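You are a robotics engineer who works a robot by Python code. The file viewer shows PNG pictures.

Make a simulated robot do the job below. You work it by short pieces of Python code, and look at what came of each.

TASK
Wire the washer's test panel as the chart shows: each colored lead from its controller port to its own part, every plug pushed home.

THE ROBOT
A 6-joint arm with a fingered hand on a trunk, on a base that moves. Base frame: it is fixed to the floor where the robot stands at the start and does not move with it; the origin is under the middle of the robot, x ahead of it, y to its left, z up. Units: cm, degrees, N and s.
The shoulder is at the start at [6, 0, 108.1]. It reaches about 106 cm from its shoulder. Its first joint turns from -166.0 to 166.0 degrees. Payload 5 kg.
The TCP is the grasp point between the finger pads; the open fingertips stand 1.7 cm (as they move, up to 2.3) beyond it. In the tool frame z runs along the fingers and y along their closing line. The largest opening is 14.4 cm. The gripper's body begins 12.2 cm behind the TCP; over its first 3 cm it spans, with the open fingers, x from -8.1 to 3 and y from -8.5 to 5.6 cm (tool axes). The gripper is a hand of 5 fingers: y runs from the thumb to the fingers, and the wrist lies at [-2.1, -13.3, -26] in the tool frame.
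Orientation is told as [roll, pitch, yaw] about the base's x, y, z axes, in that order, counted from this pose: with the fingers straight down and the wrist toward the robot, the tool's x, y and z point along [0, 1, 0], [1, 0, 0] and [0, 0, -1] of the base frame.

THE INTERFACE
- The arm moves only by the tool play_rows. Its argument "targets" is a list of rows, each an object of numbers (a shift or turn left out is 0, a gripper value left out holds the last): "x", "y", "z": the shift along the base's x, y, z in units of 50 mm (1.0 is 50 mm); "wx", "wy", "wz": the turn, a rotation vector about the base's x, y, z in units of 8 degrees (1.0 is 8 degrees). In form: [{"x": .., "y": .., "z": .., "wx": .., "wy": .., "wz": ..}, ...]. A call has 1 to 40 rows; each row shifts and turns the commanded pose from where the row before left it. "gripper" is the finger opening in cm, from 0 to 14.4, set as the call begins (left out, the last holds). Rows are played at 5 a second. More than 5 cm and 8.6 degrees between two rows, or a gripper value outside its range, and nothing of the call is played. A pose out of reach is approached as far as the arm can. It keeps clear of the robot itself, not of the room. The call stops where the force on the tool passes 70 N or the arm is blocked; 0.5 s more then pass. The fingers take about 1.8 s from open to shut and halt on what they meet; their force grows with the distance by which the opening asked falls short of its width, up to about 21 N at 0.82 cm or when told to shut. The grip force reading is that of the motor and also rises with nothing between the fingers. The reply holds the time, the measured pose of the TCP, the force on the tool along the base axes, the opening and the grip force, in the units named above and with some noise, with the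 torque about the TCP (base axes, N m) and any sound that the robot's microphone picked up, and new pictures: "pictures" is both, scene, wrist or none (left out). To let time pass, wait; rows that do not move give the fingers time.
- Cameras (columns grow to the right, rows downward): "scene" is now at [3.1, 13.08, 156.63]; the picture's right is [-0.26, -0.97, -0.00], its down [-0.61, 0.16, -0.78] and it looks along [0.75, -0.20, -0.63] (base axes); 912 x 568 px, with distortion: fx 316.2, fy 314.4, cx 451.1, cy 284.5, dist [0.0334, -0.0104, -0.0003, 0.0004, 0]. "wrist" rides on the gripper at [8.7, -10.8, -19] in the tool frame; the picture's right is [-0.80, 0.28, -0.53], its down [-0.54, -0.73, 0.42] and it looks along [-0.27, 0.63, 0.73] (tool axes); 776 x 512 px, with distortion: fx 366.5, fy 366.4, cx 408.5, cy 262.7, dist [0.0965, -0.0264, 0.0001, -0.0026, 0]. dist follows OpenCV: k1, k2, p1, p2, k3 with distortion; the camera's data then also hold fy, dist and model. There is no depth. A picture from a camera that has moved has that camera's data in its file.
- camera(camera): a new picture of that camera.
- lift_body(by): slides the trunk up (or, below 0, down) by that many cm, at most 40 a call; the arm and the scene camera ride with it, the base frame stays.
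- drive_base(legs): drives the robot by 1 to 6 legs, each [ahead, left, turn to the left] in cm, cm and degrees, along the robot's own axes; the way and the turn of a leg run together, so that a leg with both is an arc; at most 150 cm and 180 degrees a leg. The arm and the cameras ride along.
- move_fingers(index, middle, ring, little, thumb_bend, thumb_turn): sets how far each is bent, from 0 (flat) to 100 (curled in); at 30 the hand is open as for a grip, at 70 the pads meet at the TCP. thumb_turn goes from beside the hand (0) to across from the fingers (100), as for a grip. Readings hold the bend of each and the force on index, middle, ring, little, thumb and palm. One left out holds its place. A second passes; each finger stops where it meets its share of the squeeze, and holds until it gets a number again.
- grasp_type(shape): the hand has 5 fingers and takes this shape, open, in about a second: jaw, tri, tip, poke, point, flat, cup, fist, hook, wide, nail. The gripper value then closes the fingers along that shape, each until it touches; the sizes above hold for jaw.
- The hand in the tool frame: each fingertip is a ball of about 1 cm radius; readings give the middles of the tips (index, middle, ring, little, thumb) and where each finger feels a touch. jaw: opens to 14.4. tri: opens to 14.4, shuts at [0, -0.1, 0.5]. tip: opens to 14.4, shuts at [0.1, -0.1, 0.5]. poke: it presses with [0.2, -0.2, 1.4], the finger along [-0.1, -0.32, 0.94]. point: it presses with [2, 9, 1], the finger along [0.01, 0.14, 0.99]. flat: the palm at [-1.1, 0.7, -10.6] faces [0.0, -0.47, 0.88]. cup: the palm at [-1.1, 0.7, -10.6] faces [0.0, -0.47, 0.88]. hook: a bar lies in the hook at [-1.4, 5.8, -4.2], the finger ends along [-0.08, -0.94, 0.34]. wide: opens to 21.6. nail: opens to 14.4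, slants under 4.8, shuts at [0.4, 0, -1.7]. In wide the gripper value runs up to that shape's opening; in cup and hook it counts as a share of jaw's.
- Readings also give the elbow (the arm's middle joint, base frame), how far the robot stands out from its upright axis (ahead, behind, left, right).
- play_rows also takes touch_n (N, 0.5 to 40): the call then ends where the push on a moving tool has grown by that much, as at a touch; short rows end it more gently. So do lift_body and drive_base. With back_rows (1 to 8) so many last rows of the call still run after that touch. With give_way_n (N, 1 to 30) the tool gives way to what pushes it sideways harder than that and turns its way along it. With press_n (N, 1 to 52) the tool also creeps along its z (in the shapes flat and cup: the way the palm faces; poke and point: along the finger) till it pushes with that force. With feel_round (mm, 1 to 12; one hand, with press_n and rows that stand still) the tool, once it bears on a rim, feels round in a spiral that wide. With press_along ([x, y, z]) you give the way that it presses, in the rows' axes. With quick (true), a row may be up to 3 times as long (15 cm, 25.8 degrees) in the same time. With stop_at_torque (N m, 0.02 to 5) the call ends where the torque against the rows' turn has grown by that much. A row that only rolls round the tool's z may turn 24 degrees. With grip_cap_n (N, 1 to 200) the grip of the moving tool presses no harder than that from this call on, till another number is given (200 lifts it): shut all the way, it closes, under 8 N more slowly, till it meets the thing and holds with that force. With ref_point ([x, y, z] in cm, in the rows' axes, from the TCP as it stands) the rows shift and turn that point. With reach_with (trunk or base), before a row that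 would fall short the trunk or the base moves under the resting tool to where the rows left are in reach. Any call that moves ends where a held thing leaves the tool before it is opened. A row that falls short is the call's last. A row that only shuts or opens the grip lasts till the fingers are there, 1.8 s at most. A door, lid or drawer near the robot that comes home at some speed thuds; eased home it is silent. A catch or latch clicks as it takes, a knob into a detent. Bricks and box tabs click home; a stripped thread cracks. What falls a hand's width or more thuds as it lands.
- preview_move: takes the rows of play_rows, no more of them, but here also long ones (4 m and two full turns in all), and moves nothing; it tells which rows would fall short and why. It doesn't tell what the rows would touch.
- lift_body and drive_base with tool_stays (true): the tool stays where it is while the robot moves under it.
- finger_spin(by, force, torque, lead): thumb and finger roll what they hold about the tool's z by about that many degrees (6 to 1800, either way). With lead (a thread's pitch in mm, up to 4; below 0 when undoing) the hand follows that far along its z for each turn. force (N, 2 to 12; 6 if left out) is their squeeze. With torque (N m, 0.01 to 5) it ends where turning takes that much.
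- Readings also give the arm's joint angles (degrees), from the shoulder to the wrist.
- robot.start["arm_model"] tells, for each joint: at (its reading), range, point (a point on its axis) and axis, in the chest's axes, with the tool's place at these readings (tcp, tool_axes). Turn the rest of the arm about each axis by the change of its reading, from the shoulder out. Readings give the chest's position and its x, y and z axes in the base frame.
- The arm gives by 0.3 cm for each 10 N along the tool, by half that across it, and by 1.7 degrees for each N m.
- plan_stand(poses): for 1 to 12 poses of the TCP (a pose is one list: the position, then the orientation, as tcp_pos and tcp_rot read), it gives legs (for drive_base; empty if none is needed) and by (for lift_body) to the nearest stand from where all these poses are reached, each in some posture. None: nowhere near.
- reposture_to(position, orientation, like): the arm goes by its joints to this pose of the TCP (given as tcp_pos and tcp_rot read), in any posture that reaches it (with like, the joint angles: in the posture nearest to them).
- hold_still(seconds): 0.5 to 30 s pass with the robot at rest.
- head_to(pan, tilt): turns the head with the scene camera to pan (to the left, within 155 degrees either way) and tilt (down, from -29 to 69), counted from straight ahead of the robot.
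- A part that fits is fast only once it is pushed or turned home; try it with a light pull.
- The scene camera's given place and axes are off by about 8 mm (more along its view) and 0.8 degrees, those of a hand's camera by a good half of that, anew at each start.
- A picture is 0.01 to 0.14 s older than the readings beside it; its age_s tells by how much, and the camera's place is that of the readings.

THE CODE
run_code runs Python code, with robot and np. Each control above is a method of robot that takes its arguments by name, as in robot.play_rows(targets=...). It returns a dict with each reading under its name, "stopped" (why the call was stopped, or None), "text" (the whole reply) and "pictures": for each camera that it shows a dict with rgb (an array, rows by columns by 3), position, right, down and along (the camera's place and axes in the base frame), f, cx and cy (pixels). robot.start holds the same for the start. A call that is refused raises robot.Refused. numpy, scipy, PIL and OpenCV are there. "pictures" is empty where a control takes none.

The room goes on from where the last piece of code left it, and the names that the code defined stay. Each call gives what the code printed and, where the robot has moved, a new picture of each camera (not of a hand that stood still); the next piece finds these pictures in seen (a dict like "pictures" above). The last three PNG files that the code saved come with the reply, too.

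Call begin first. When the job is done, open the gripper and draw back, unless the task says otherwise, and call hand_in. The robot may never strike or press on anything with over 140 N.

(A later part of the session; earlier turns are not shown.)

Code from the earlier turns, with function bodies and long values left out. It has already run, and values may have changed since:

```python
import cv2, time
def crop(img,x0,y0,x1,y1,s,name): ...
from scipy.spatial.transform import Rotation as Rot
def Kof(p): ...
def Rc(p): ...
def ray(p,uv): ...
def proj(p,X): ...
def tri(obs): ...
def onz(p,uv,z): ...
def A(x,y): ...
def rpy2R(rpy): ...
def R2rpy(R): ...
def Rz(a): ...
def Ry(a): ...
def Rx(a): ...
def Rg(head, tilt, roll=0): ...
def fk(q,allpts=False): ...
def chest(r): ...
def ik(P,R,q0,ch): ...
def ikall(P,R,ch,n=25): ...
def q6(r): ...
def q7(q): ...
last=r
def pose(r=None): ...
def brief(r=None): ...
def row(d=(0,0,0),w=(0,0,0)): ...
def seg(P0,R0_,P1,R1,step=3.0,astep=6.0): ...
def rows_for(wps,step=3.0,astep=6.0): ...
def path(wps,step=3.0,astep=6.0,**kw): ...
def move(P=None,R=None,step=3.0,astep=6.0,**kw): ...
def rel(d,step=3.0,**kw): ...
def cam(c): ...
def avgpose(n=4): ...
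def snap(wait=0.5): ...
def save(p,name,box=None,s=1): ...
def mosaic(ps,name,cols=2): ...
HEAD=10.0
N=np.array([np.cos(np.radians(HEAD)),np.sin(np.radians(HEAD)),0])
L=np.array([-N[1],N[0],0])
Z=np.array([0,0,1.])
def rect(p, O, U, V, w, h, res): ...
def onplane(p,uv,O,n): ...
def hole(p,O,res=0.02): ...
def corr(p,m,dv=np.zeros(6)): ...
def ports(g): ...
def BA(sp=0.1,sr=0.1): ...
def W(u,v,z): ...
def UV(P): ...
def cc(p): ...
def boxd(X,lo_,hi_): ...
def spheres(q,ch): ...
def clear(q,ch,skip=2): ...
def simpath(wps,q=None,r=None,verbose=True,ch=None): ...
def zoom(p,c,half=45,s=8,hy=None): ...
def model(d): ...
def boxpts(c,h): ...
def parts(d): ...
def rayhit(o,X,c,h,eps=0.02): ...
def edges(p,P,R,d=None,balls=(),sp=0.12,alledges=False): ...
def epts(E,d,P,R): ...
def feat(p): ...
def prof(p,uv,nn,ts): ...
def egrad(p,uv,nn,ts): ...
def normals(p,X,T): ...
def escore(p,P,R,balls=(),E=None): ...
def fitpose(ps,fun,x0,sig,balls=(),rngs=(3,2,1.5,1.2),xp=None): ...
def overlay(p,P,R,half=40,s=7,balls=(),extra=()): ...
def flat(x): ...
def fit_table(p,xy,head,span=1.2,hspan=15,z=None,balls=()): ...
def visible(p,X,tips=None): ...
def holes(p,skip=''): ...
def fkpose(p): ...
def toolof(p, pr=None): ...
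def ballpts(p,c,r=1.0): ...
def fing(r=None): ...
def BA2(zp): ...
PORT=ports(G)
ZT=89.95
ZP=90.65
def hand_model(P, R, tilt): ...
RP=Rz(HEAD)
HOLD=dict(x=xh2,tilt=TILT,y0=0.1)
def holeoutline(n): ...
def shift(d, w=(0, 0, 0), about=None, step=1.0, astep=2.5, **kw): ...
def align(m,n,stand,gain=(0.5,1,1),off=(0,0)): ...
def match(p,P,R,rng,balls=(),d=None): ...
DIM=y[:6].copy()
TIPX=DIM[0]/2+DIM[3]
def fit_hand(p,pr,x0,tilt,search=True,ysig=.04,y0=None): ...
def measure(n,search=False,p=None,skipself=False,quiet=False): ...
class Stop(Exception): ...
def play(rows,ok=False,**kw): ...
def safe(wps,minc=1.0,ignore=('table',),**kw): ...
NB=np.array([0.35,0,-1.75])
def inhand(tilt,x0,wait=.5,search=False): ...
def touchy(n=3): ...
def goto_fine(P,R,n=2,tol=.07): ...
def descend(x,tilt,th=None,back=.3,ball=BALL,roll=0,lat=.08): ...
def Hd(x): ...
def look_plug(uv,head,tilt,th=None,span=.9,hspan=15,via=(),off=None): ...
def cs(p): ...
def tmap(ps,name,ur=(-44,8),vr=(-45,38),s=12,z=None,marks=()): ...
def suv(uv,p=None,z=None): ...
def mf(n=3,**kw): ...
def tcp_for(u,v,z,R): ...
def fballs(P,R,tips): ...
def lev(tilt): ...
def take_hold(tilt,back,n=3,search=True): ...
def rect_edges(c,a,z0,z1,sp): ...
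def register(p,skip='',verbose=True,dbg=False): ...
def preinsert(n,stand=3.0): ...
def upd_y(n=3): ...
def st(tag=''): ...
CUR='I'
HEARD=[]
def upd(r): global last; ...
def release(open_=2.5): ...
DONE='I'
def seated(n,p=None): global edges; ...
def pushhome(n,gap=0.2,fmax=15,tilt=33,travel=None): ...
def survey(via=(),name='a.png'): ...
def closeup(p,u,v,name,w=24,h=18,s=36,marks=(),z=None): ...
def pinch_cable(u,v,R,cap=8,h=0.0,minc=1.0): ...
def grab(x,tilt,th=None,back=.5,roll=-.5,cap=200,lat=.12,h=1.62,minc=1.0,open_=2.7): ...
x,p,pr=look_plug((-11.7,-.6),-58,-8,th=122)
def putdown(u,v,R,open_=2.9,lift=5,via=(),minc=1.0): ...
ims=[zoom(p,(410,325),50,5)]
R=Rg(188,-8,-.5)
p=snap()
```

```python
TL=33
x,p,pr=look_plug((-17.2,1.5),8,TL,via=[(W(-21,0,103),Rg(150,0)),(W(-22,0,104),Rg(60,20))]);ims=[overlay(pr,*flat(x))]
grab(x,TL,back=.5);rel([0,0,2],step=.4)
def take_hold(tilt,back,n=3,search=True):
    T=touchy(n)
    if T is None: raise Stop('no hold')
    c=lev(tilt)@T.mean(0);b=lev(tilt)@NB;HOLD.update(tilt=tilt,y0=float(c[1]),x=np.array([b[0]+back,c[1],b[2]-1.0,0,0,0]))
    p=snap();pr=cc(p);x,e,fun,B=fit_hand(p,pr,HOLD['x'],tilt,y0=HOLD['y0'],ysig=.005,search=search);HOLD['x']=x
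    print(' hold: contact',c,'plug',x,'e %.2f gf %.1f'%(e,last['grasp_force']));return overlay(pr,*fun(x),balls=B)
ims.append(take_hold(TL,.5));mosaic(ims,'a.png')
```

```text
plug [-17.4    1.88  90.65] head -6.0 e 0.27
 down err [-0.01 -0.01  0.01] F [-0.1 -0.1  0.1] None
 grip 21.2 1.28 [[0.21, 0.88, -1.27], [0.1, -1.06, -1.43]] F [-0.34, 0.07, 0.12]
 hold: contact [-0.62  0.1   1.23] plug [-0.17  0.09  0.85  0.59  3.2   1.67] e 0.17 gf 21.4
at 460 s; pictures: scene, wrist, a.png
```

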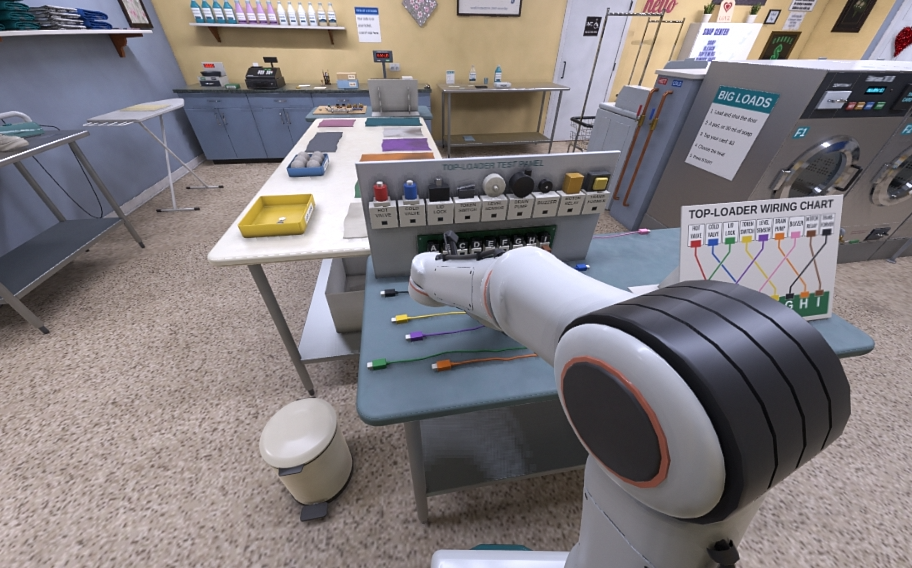

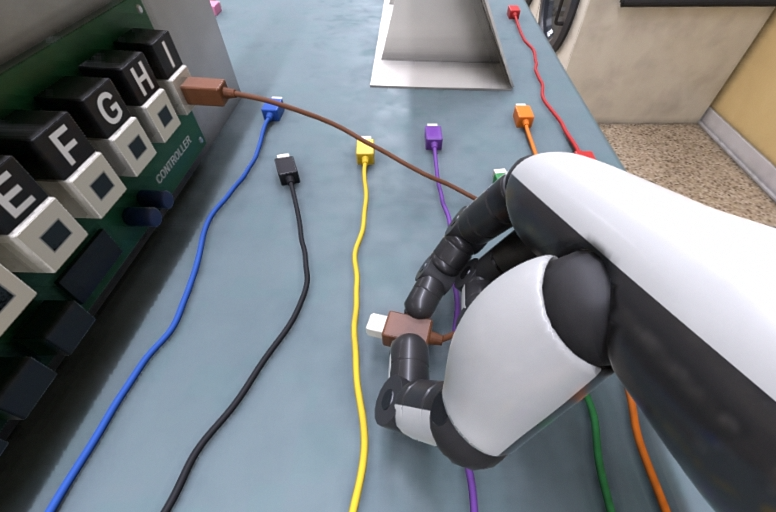

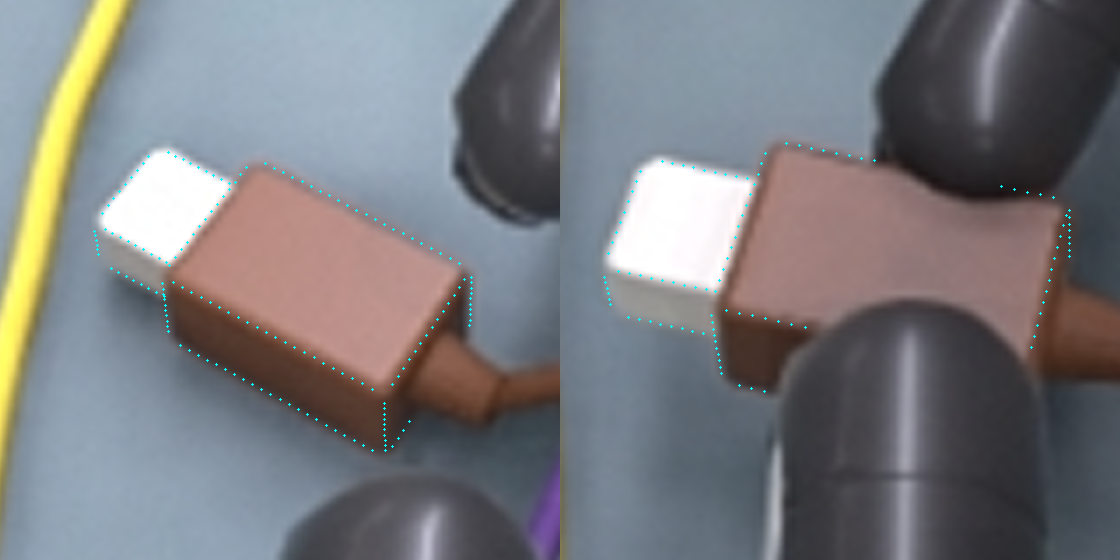

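```python
def lineup(n,via=(),step=1.5):
    global CUR;CUR=n
    P1,R1=preinsert(n,1.6)
    safe(list(via)+[(P1-4*N,R1),(P1,R1)],step=step,astep=4)
    upd_y(4);m=measure(n,search=True);ims=[m['im']]
    align(m,n,.9,gain=(.7,1,1));m=measure(n)
    align(m,n,.4,gain=(0,.6,.6));y=HOLD['y0'];upd_y(3);HOLD['y0']=(y+2*HOLD['y0'])/3;m=measure(n)
    for k in range(3):
        if np.abs(m['err'][1:]).max()<.055: break
        d=-m['err']*.9;d[0]=0;shift(RP@d);m=measure(n)
    ims.append(m['im']);print(' contact',HOLD['c'],clear(q6(last),chest(last))[:2]);return m,ims
m,ims=lineup('8',via=[(W(-18,0,101),Rg(5,TL)),(W(-16,-16,109),Rg(10,TL))]);mosaic(ims,'a.png')
```

```text
meas 8 tip [-1.52  0.03  0.09] rpy [-0.5 -1.  -1.8] hand [-0.14  0.08  0.84 -0.68  2.15 -0.23] e 0.22  gf 20.9 F [-0.1 -0.1 -0.2]
  meas 8 tip [-0.9  -0.08  0.01] rpy [-0.5 -0.1 -0.4] hand [-0.14  0.08  0.83 -0.69  2.13 -0.48] e 0.20  gf 20.8 F [ 0.3  0.1 -0.4]
  meas 8 tip [-0.43 -0.01 -0.08] rpy [-0.5 -0.5 -0.5] hand [-0.14  0.08  0.81 -0.73  1.68 -0.58] e 0.19  gf 21.0 F [ 0.2 -0.1 -0.2]
  meas 8 tip [-0.41  0.01  0.02] rpy [-0.6 -0.7 -0.4] hand [-0.14  0.08  0.81 -0.85  1.5  -0.47] e 0.22  gf 20.9 F [-0.2 -0.1 -0.2]
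 contact [-0.54  0.08  1.27] [(2.2, 'parts', 'h2'), (4.7, 'plate', 'h2')]
at 474 s; pictures: scene, wrist, a.png
```

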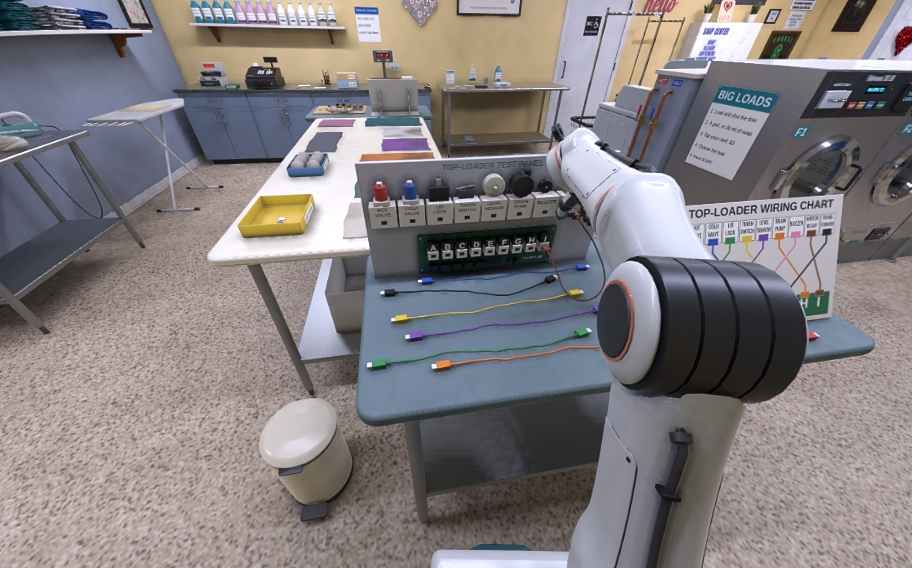

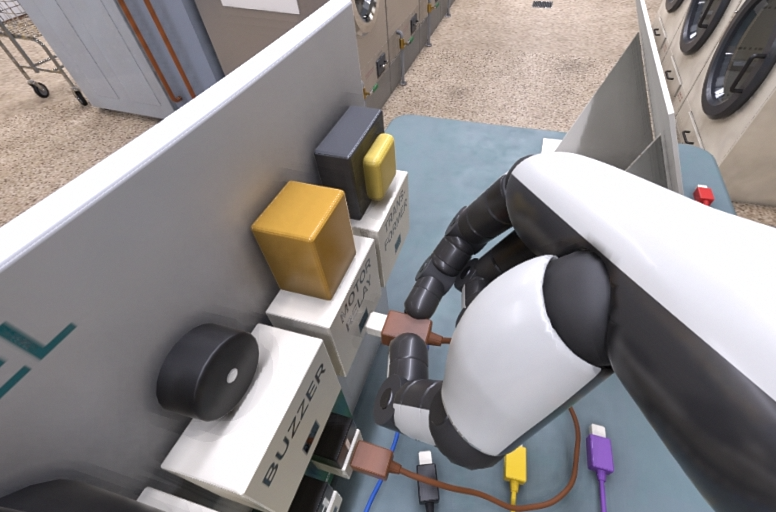

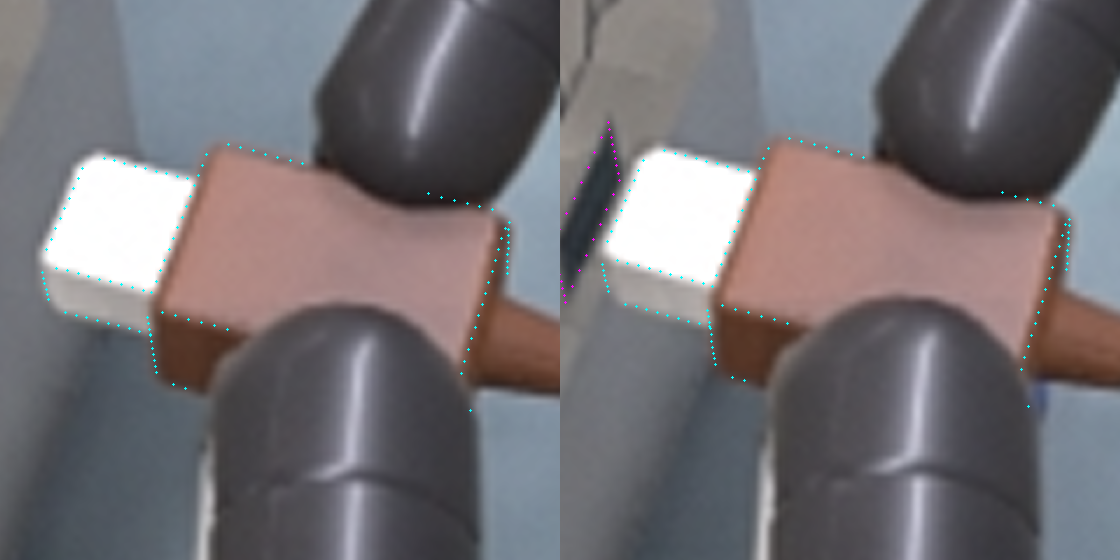

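```python
edges0=edges
def bodyfit(n,p=None):
    global edges
    p=p or snap();pr,_=register(p,skip=DONE+n,verbose=False);P,R=toolof(p,pr);fun=hand_model(P,R,HOLD['tilt']);B=fballs(P,R,p['tips'])
    edges=lambda *a,**k:[e for e in edges0(*a,**k) if e[0]==0 or (e[1]==0 and e[2][0]<-.3)]
    try:
        x0=HOLD['x'].copy();E=edges(pr,*fun(x0),None,B,alledges=True)
        b=max((escore(pr,*fun(x0+[da,0,dz,0,0,0]),E=E),da,dz) for da in np.arange(-.5,.11,.1) for dz in np.arange(-.3,.31,.1))
        x,e=fitpose([pr],fun,x0+[b[1],0,b[2],0,0,0],np.array([.5,.005,.3,3,5,5]),B,rngs=(2,1.5,1.2))
        Pp,Rp=fun(x);im=overlay(pr,Pp,Rp,balls=B,extra=[holeoutline(n)])
    finally: edges=edges0
    HOLD['x']=x;d=Pp+Rp[:,0]*TIPX-PORT[n];return np.array([d@N,d@L,d[2]]),Rot.from_matrix(RP.T@Rp).as_euler('xyz',degrees=True),im
def enter(n,m,goal=.58,fmax=11.5):
    r=rel(N*(-m['err'][0]+.35),step=.08,touch_n=3);stall=0;dprev=-1
    for i in range(12):
        d,a,im=bodyfit(n);F=RP.T@np.array(last['mean force']);print('  in',d,a.round(0),'F',F.round(1),'hand',HOLD['x'][:3])
        if d[0]>=goal or (d[0]>.42 and F[0]<-fmax): return True,d,im
        if F[0]<-8.5 and d[0]<.16: return False,d,im
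        if F[0]<-fmax:
            stall+=1
            if stall>2: return False,d,im
            upd(robot.hold_still(seconds=1));continue
        dd=np.array([.16,np.clip(F[1]*.012,-.03,.03),np.clip(F[2]*.012,-.03,.03)]);play([row(RP@dd/2)]*2+[row()]*3)
    return d[0]>.42,d,im
ok,d,im=enter('8',m);print(ok);mosaic([im],'a.png',1)
```

```text
in [ 0.1  -0.14 -0.05] [ 1.  2. -4.] F [-0.8  0.4 -0.5] hand [-0.16  0.08  0.8 ]
  in [ 0.14 -0.17 -0.1 ] [ 1.  2. -4.] F [-3.1 -0.2 -0.7] hand [-0.18  0.08  0.77]
  in [ 0.26 -0.1  -0.04] [ 1.  2. -3.] F [-4.2 -0.1  0.2] hand [-0.19  0.08  0.76]
  in [ 0.41 -0.1  -0.11] [-0.  1. -1.] F [-3.  -0.8  0.7] hand [-0.23  0.08  0.74]
  in [ 0.49 -0.12 -0.16] [-1.  1.  0.] F [-5.6 -0.9  0.3] hand [-0.27  0.08  0.73]
  in [ 0.54 -0.07 -0.1 ] [-0.  2.  1.] F [-7.7 -1.6  0.4] hand [-0.29  0.08  0.76]
  in [ 0.59 -0.06 -0.11] [-0.  2.  1.] F [-9.4 -1.2  0.7] hand [-0.29  0.08  0.76]
True
at 486 s; pictures: scene, wrist, a.png
```

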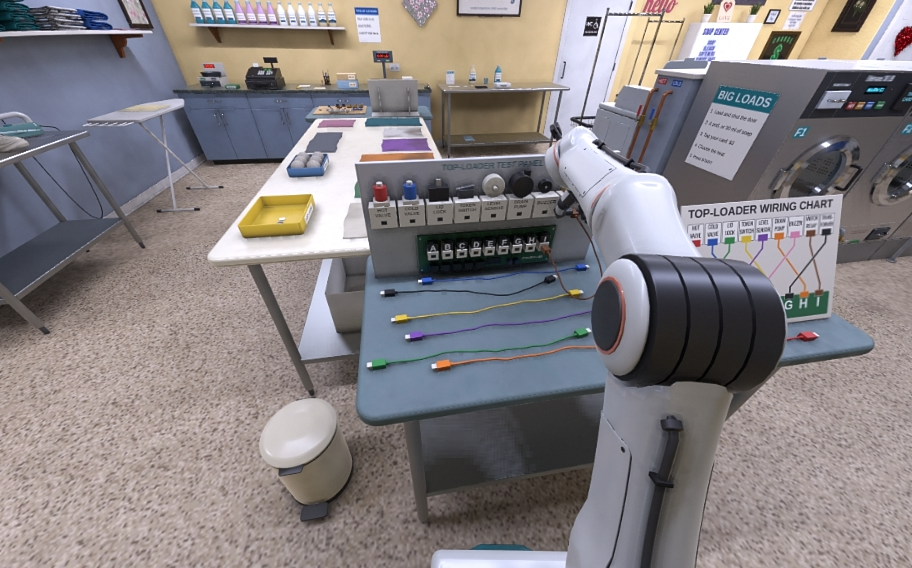

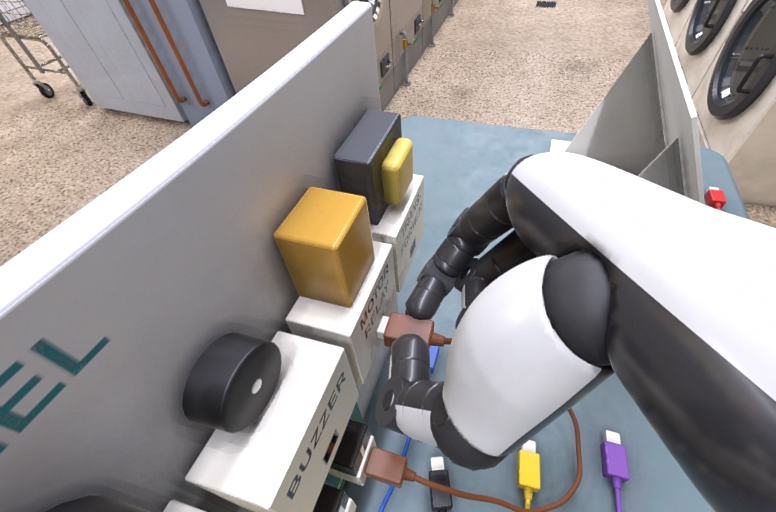

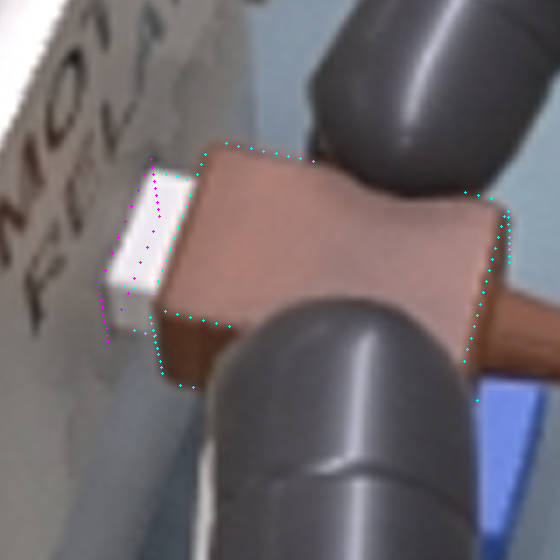

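```python
def seated(n,p=None,rng=(-2.2,-1.2)):
    global edges
    p=p or snap();pr,_=register(p,skip=DONE+n,verbose=False);P,R=toolof(p,pr);B=fballs(P,R,p['tips'])
    fun=lambda x:(PORT[n]+RP@x[:3],RP@Rot.from_euler('xyz',x[3:],degrees=True).as_matrix())
    edges=lambda *a,**k:[e for e in edges0(*a,**k) if e[0]==0]
    try:
        best=max((escore(pr,*fun(np.array([u,0,0,0,0,0])),E=edges(pr,*fun(np.array([u,0,0,0,0,0])),None,B,alledges=True)),u) for u in np.arange(rng[0],rng[1],.05))
        x,e=fitpose([pr],fun,[best[1],0,0,0,0,0],np.array([1,.03,.03,2,3,3]),B,rngs=(1.6,1.2,1.2));im=overlay(pr,*fun(x),balls=B,half=36,s=6)
    finally: edges=edges0
    gap=-x[0]-DIM[0]/2;print(' port',n,'gap %.2f'%gap,x[1:],'e %.2f'%e);return gap,im
def pushhome(n,gap=0.5,fmax=15,tilt=33):
    R=Rg(HEAD,tilt,-1);c=PORT[n]-(gap+DIM[0]+1.45)*N+.25*Z;tgt=c-R@NB-.14*L
    safe([(tgt+2.4*Z,R)],step=1.2,astep=4,gripper=1.9);goto_fine(tgt+2.4*Z,R,1)
    r=rel([0,0,-2.4],step=.4,touch_n=4)
    if r['stopped'] and np.linalg.norm(mf())>1.5: brief();fing();raise Stop('touch on the way down')
    play([row()]*3,gripper=.55);goto_fine(tgt,R,2)
    u0=UV(pose()[0])[0];h0=len(HEARD)
    r=rel(N*1.0,step=.1,touch_n=3);F=RP.T@mf();s='  touch %.2f;'%(UV(pose()[0])[0]-u0)
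    for i in range(22):
        if F[0]<-fmax or UV(pose()[0])[0]-u0>gap+1.3: break
        play([row(RP@np.array([.06,np.clip(F[1]*.005,-.02,.02),np.clip(F[2]*.005,-.02,.02)]))]*2);F=RP.T@mf();s+=' %.2f:%.0f'%(UV(pose()[0])[0]-u0,F[0])
    F=RP.T@mf(5);print(s,'end F',F.round(1),last['finger forces'],last.get('touch'));p=snap()
    play([row(-.3*N)]*3);play([row()]*2,gripper=1.9);play([row(-.15*N+.6*Z)]*4,touch_n=5)
    return p
def finish(n,**kw):
    global DONE
    release(**kw);gap,im0=seated(n)
    if n not in DONE: DONE+=n
    pp=pushhome(n,gap=float(np.clip(gap,.1,.8)));p=snap();gap,im=seated(n,p);return [im0,zoom(pp,(390,325),36,6),im]
mosaic(finish('8'),'a.png',3)
```

```text
released F [-0.  -0.1  0.4] [0.1, 0.0, 0.1, 0.1, 0.1, 0.0]
 port 8 gap 0.51 [-0.   -0.02  0.62  0.83  0.32] e 0.19
  >> 511.1 ['heard: snap']
  touch 0.28; 0.33:-6 0.33:-8 0.34:-11 0.66:-9 0.75:-10 0.75:-8 0.76:-12 0.76:-12 0.78:-16 end F [-18.1   1.    0.1] [15.8, 0.0, 0.0, 0.0, 3.1, 0.0] [[0.95, 0.39, -0.79], None, None, None, [0.89, -0.54, -0.92]]
t 521.0 P [91.69, -12.41, 107.88] rot [33.1, -0.8, -80.0] F [-0.2, -0.3, -0.1] w 0.6 gf 0.1 q [5.9, 17.8, 0.0, 78.1, -53.6, 57.6, 86.1] stop stopped in row 3: the held thing left the tool; the commanded pose is now the measured one {}
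Traceback (most recent call last):
  File "code73", line 31, in <module>
    mosaic(finish('8'),'a.png',3)
           ~~~~~~^^^^^
  File "code73", line 30, in finish
    pp=pushhome(n,gap=float(np.clip(gap,.1,.8)));p=snap();gap,im=seated(n,p);return [im0,zoom(pp,(390,325),36,6),im]
  File "code73", line 24, in pushhome
    play([row(-.3*N)]*3);play([row()]*2,gripper=1.9);play([row(-.15*N+.6*Z)]*4,touch_n=5)
    ~~~~^^^^^^^^^^^^^^^^
  File "code34", line 8, in play
    brief();raise Stop(r['stopped'])
            ^^^^^^^^^^^^^^^^^^^^^^^^
Stop: stopped in row 3: the held thing left the tool; the commanded pose is now the measured one
at 521 s; pictures: scene, wrist
```

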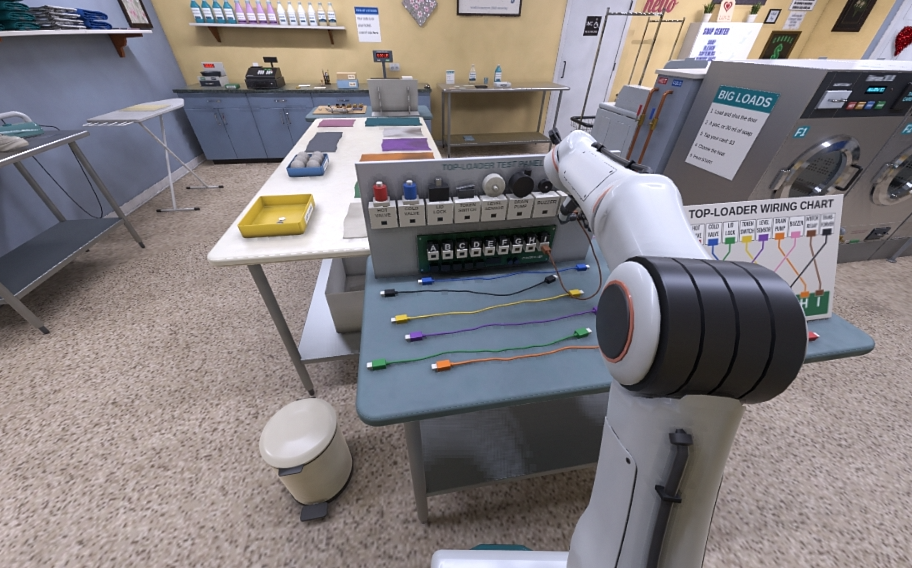

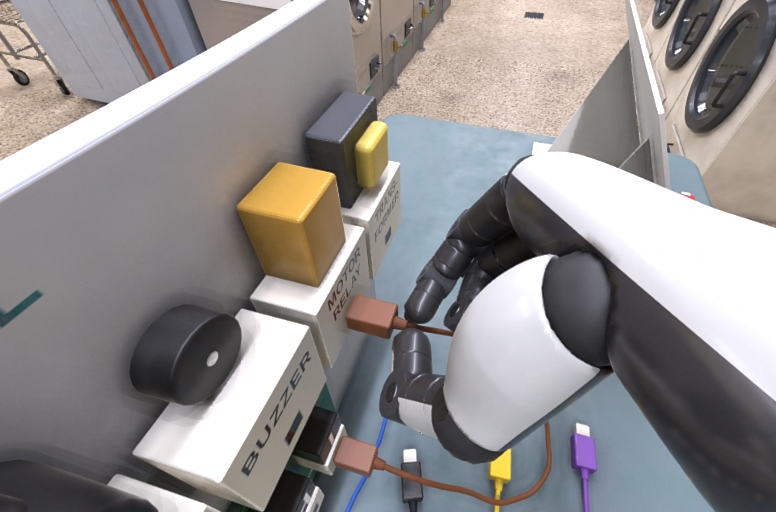

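```python
def pushhome(n,gap=0.5,fmax=15,tilt=33):
    R=Rg(HEAD,tilt,-1);c=PORT[n]-(gap+DIM[0]+1.45)*N+.25*Z;tgt=c-R@NB-.14*L
    safe([(tgt+2.4*Z,R)],step=1.2,astep=4,gripper=1.9);goto_fine(tgt+2.4*Z,R,1)
    r=rel([0,0,-2.4],step=.4,touch_n=4)
    if r['stopped'] and np.linalg.norm(mf())>1.5: brief();fing();raise Stop('touch on the way down')
    play([row()]*3,gripper=.55);goto_fine(tgt,R,2)
    u0=UV(pose()[0])[0];h0=len(HEARD)
    r=rel(N*1.0,step=.1,touch_n=3,ok=True);F=RP.T@mf();s='  touch %.2f;'%(UV(pose()[0])[0]-u0)
    for i in range(22):
        if (F[0]<-fmax) or UV(pose()[0])[0]-u0>gap+1.3: break
        play([row(RP@np.array([.06,np.clip(F[1]*.005,-.02,.02),np.clip(F[2]*.005,-.02,.02)]))]*2,ok=True);F=RP.T@mf(ok=True);s+=' %.2f:%.0f'%(UV(pose()[0])[0]-u0,F[0])
    F=RP.T@mf(5,ok=True);print(s,'end F',F.round(1),last['finger forces'][0],last['finger forces'][4]);p=snap()
    play([row(-.25*N)]*3,ok=True);play([row()]*2,gripper=1.9,ok=True);play([row(-.15*N+.6*Z)]*4,touch_n=5,ok=True)
    return p
play([row()]*2,gripper=1.9,ok=True);play([row(-.15*N+.6*Z)]*4,touch_n=5,ok=True)
gap,im=seated('8');mosaic([im],'b.png',1)
play([row()],gripper=2.9);p,s=survey()
```

```text
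port 8 gap 0.03 [-0.06  0.    0.26  1.73  0.11] e 0.15
at 534 s; pictures: scene, wrist, b.png, a.png
```

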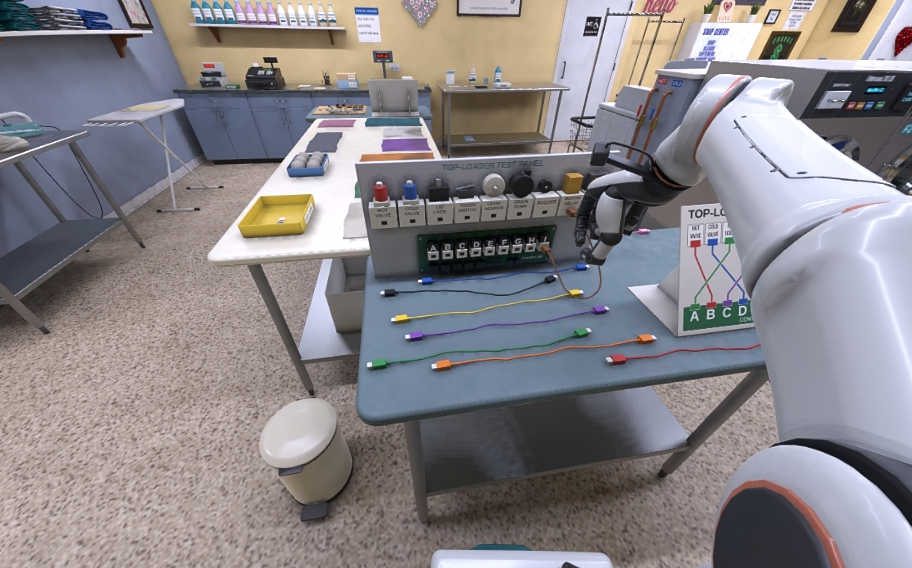

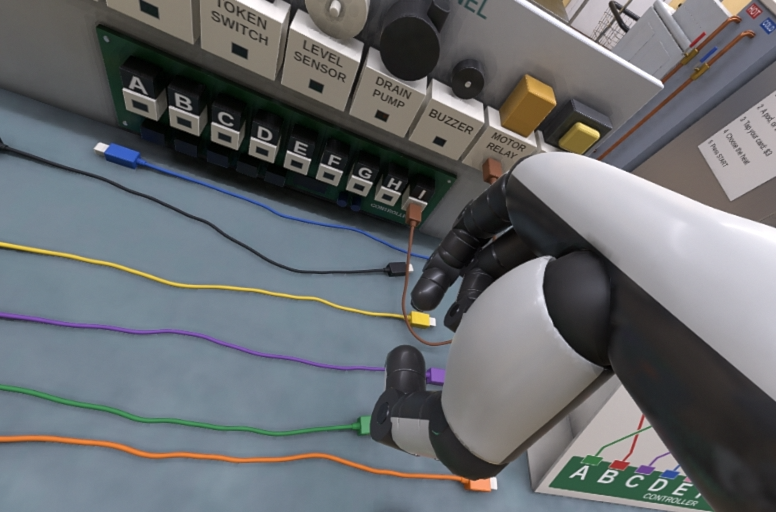

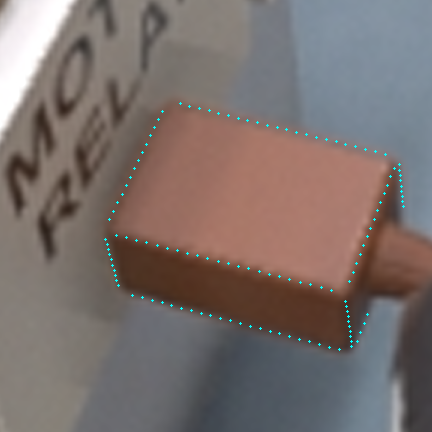

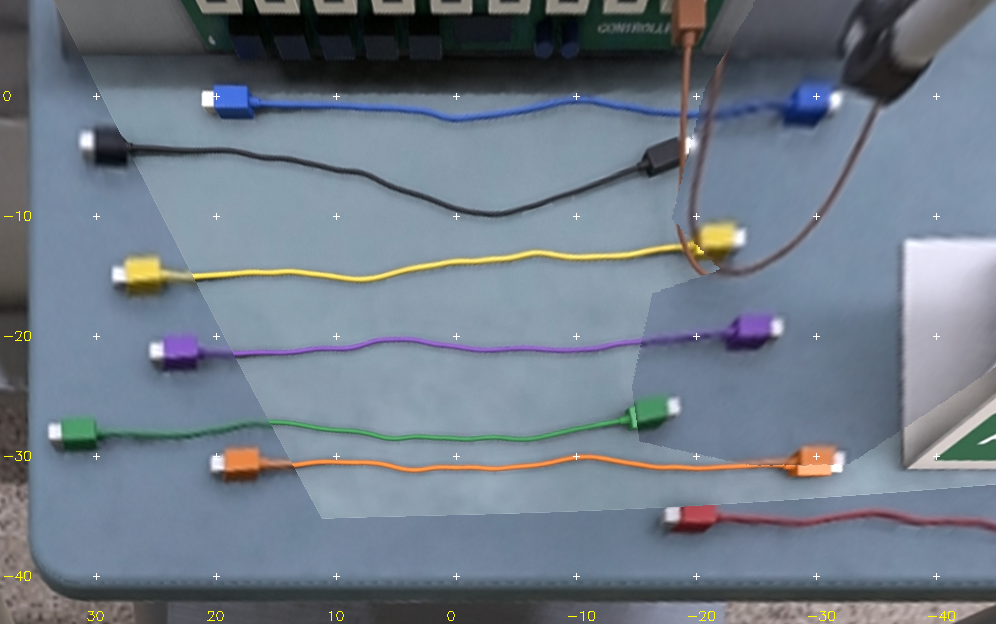

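```python
def pick(uv,head,via=(),tilt=None,back=.6,span=.9,hspan=15,**kw):
    tilt=TL if tilt is None else tilt
    x,p,pr=look_plug(uv,head,tilt,via=via,span=span,hspan=hspan);ims=[overlay(pr,*flat(x),half=36,s=6)];mosaic(ims,'a.png',1)
    if np.abs(UV(flat(x)[0])[:2]-uv).max()>span+.3: raise Stop('plug fit far from guess')
    grab(x,tilt,back=back,**kw);rel([0,0,2],step=.4);ims.append(cv2.resize(take_hold(tilt,back),(432,432)));mosaic(ims,'a.png');return x
pick((-30.8,17.9),101,via=[(W(-30,8,104),Rg(100,25))],back=.65)
```

```text
plug [-30.99  17.9   90.65] head 103.2 e 0.17
 down err [0.03 0.03 0.13] F [-0.1  0.1 -0. ] None
 grip 21.4 1.2 [[0.35, 0.79, -1.21], [0.12, -1.08, -1.36]] F [-0.4, -0.06, -0.17]
 hold: contact [-0.48  0.09  1.18] plug [ 0.04  0.09  0.73 -0.01 -0.73 -1.34] e 0.15 gf 20.8
at 550 s; pictures: scene, wrist, a.png
```

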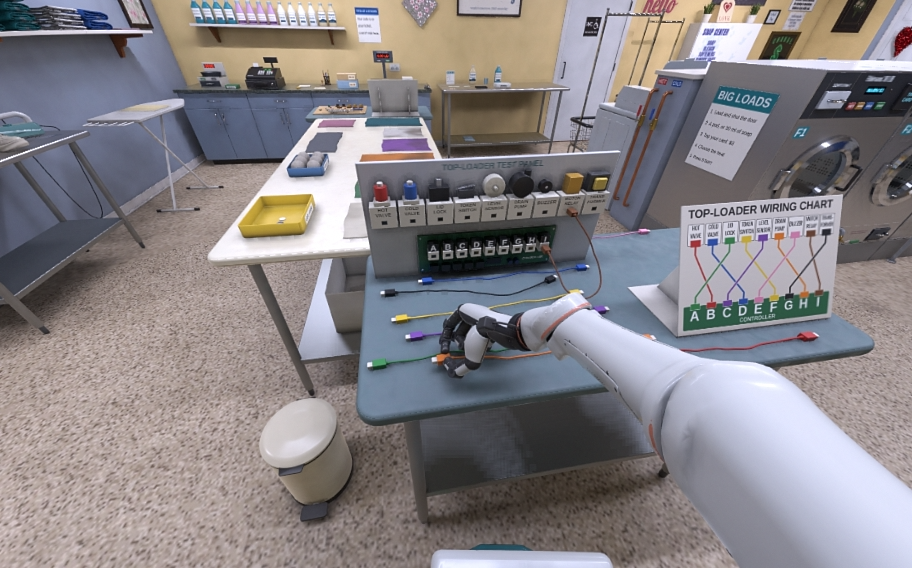

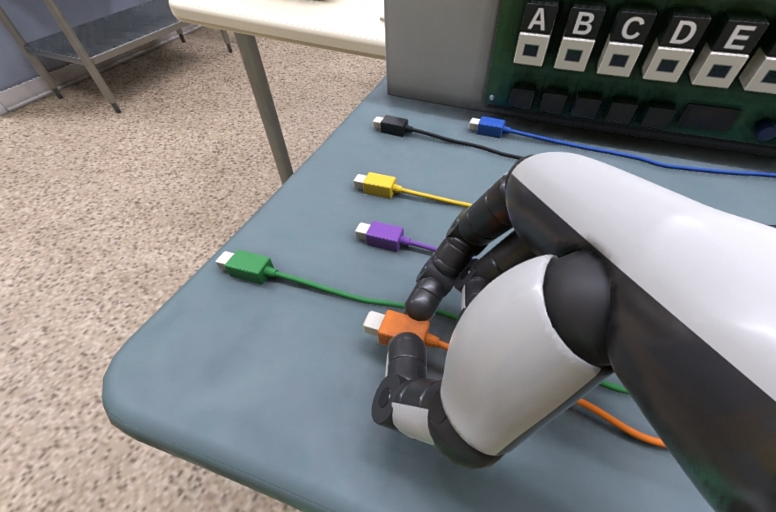

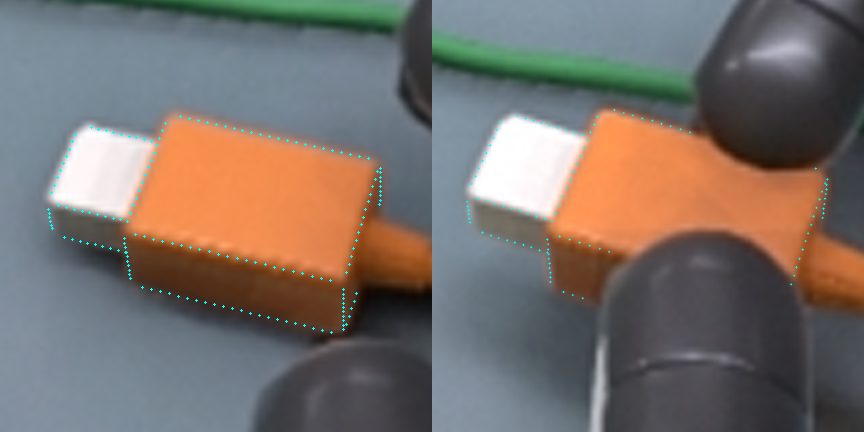

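```python
def lineup(n,via=(),step=1.5,side=2.5,up=1.2):
    global CUR;CUR=n
    P1,R1=preinsert(n,1.6)
    safe(list(via)+[(P1-3*N+side*L+up*Z,R1),(P1+.5*up*Z,R1),(P1,R1)],step=step,astep=4)
    upd_y(4);m=measure(n,search=True);ims=[m['im']]
    if np.abs(m['ang']).max()>25 or np.abs(m['err'][1:]).max()>1.2: mosaic(ims,'a.png',1);raise Stop('big in-hand change')
    align(m,n,.9,gain=(.7,1,1));m=measure(n)
    align(m,n,.4,gain=(0,.6,.6));y=HOLD['y0'];upd_y(3);HOLD['y0']=(y+2*HOLD['y0'])/3;m=measure(n)
    for k in range(3):
        if np.abs(m['err'][1:]).max()<.055: break
        d=-m['err']*.9;d[0]=0;shift(RP@d);m=measure(n)
    ims.append(m['im']);print(' contact',HOLD['c'],clear(q6(last),chest(last))[:2]);return m,ims
m,ims=lineup('H',via=[(W(-27,13,99),Rg(90,TL)),(W(-18,2,102),Rg(15,TL))]);mosaic(ims,'a.png')
```

```text
meas H tip [-1.53  0.22 -0.02] rpy [-5.9 -1.4  1.8] hand [ 0.07  0.13  0.51 -5.7  -2.11  0.29] e 0.17  gf 21.1 F [ 0.3 -0.  -0.4]
  meas H tip [-0.96  0.03 -0.05] rpy [-1.2  0.2  0.6] hand [ 0.07  0.13  0.44 -5.03 -1.96  1.03] e 0.20  gf 21.3 F [ 0.  -0.2 -0.1]
  meas H tip [-0.42  0.01  0.08] rpy [-0.4  0.3 -0. ] hand [ 0.05  0.17  0.5  -4.65 -1.89  0.86] e 0.13  gf 21.2 F [-0.7  0.3  0.4]
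  meas H tip [-0.44 -0.03 -0.  ] rpy [-0.9  0.3 -0.1] hand [ 0.05  0.17  0.49 -4.99 -1.88  0.82] e 0.16  gf 21.3 F [-0.8  0.7  1.5]
 contact [-0.31  0.19  0.79] [(2.3, 'low', 'h2'), (2.5, 'parts', 'h16')]
at 567 s; pictures: scene, wrist, a.png
```

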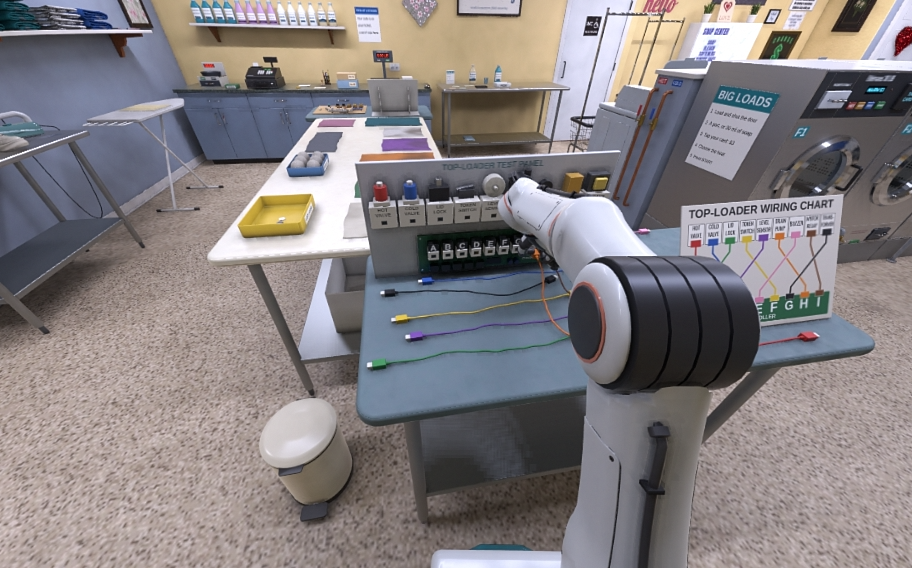

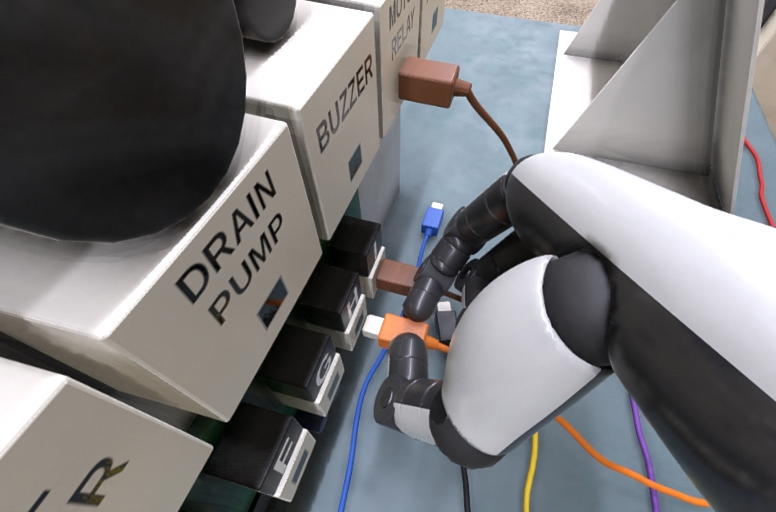

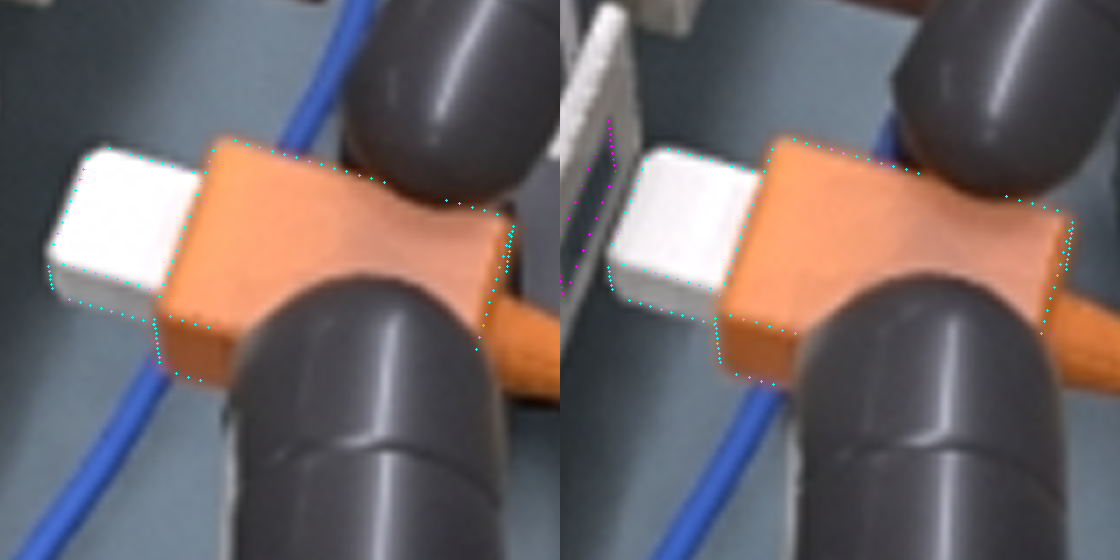

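```python
for i in range(3):
    r=upd(robot.hold_still(seconds=1.5));print((RP.T@np.array(r['mean force'])).round(2),(RP.T@np.array(r['moment'])).round(3));fing()
P,R=pose();print([UV(P+R@np.array(a))-UV(PORT['I']) for a in [last['fingertips'][0],(.4,2.8,-2.9),(.5,4.8,-4.8),(-5.4,3.2,-5.6)]])
save(snap(),'a.png',(340,220,520,380),5)
```

```text
[-0.54  0.68  1.32] [-0.07  0.02  0.  ]
   ff [18.6, 0.0, 0.0, 0.0, 18.0, 0.1] touch [[0.02, 0.8, -0.84], None, None, None, [0.27, -1.07, -0.91]] tips [0.64, 1.46, -1.57] [0.4, -1.81, -1.78]
[0.09 0.34 1.11] [-0.04 -0.02 -0.02]
   ff [17.6, 0.0, 0.0, 0.0, 17.3, 0.1] touch [[-0.06, 0.74, -0.86], None, None, None, [0.09, -1.05, -0.86]] tips [0.58, 1.46, -1.6] [0.4, -1.81, -1.78]
[-0.02  0.01  0.93] [-0.02 -0.01  0.02]
   ff [17.6, 0.0, 0.0, 0.0, 17.3, 0.0] touch [[-0.06, 0.74, -0.84], None, None, None, [-0.02, -1.06, -0.95]] tips [0.58, 1.46, -1.6] [0.4, -1.81, -1.78]
[array([-3.33,  2.25,  1.27]), array([-4.17,  0.85,  2.2 ]), array([-5.09, -1.26,  3.73]), array([-10.54,   0.6 ,   1.53])]
at 572 s; pictures: scene, wrist, a.png
```

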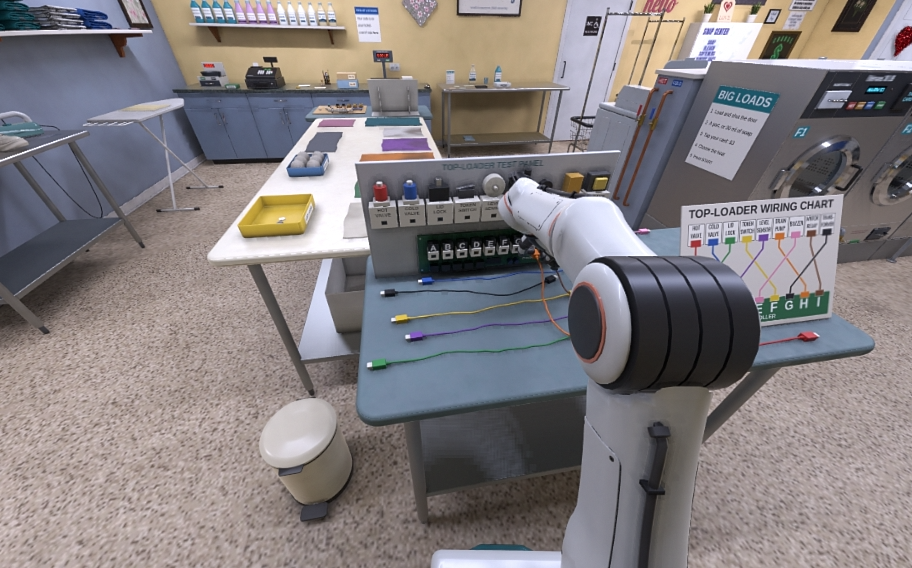

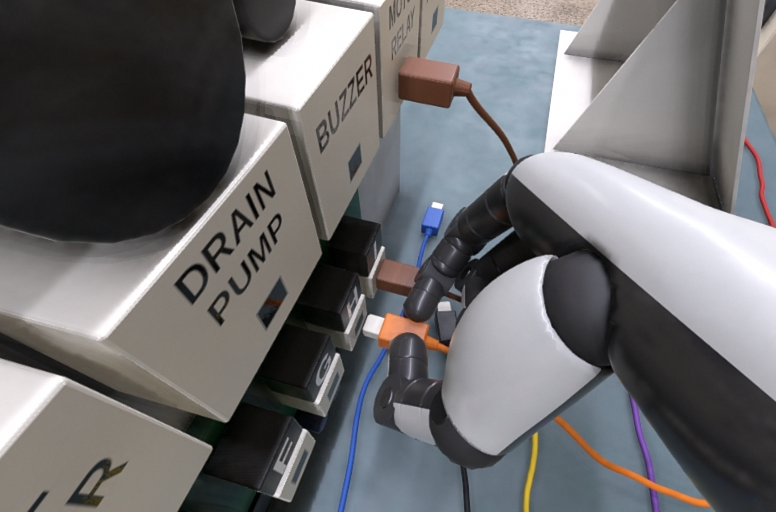

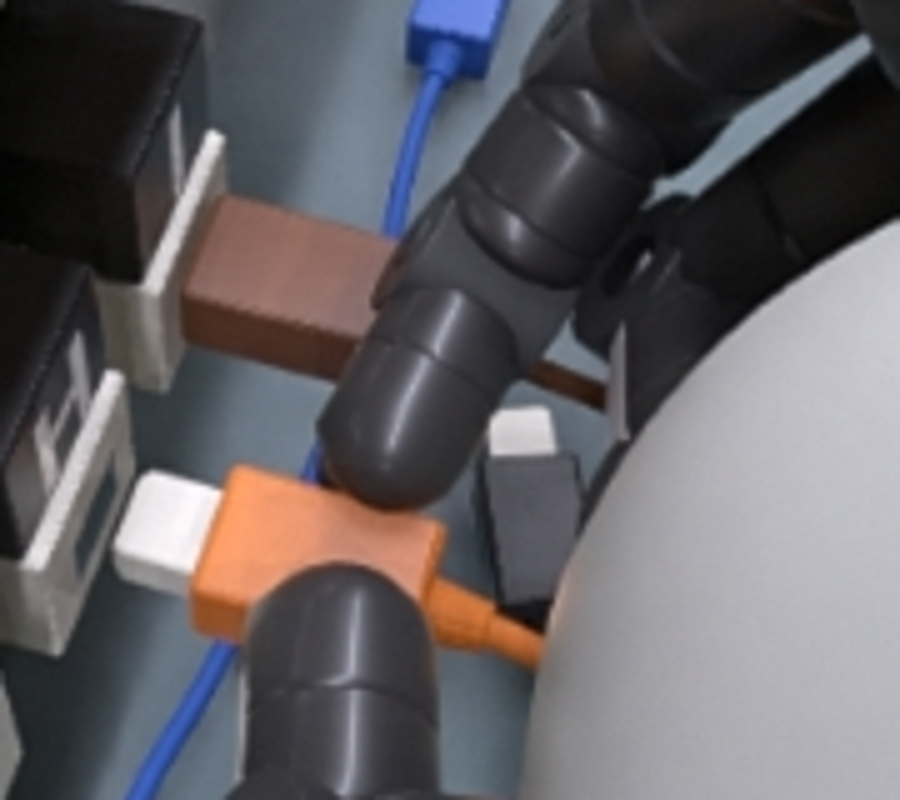

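```python
m=measure('H');shift(RP@np.array([0,-m['err'][1],-m['err'][2]]),w=-4*N,about=m['tip']);upd_y(3);m=measure('H')
for k in range(3):
    if np.abs(m['err'][1:]).max()<.05: break
    d=-m['err']*.9;d[0]=0;shift(RP@d);m=measure('H')
r=upd(robot.hold_still(seconds=1.5));print((RP.T@np.array(r['mean force'])).round(2),(RP.T@np.array(r['moment'])).round(3))
ok,d,im=enter('H',m,goal=.5);print(ok,last['moment']);fing();mosaic([im],'a.png',1);save(snap(),'b.png',(340,220,520,380),4)
```

```text
meas H tip [-0.45 -0.08 -0.02] rpy [-0.6  0.3 -1. ] hand [ 0.04  0.17  0.48 -4.7  -2.   -0.11] e 0.16  gf 21.2 F [-0.2 -0.1  1.1]
  meas H tip [-0.42  0.02  0.05] rpy [-5.   0.2 -1. ] hand [ 0.03  0.19  0.52 -5.02 -1.97 -0.12] e 0.17  gf 20.9 F [-0.3 -0.5  0. ]
[ 0.14  0.28 -0.41] [-0.03 -0.01  0.01]
  in [0.01 0.01 0.05] [-4.  0. -2.] F [-0.4  0.   1. ] hand [-0.02  0.19  0.46]
  in [ 0.07 -0.06  0.05] [-4.  0. -2.] F [-3.2  0.7  1.8] hand [-0.02  0.19  0.45]
  in [ 0.16 -0.01  0.09] [-4.  1. -1.] F [-3.5  0.8  1. ] hand [-0.02  0.19  0.45]
  in [ 0.19 -0.06  0.08] [-5.  2. -1.] F [-6.   1.2  0.4] hand [-0.04  0.19  0.44]
  in [ 0.27 -0.    0.08] [-3.  1. -1.] F [-7.8 -0.2  1.8] hand [-0.08  0.19  0.41]
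  in [0.44 0.03 0.06] [-3.  1. -0.] F [-7.   0.7  2. ] hand [-0.1   0.19  0.37]
  in [ 0.53 -0.01  0.03] [-2.  1. -0.] F [-9.1  0.4  2.3] hand [-0.12  0.19  0.37]
True [0.0, -0.02, 0.01]
   ff [20.2, 0.1, 0.0, 0.0, 19.8, 0.0] touch [[-0.17, 0.89, -0.78], None, None, None, [-0.23, -1.14, -0.86]] tips [0.37, 1.36, -1.55] [0.24, -1.83, -1.83]
at 590 s; pictures: scene, wrist, a.png, b.png
```

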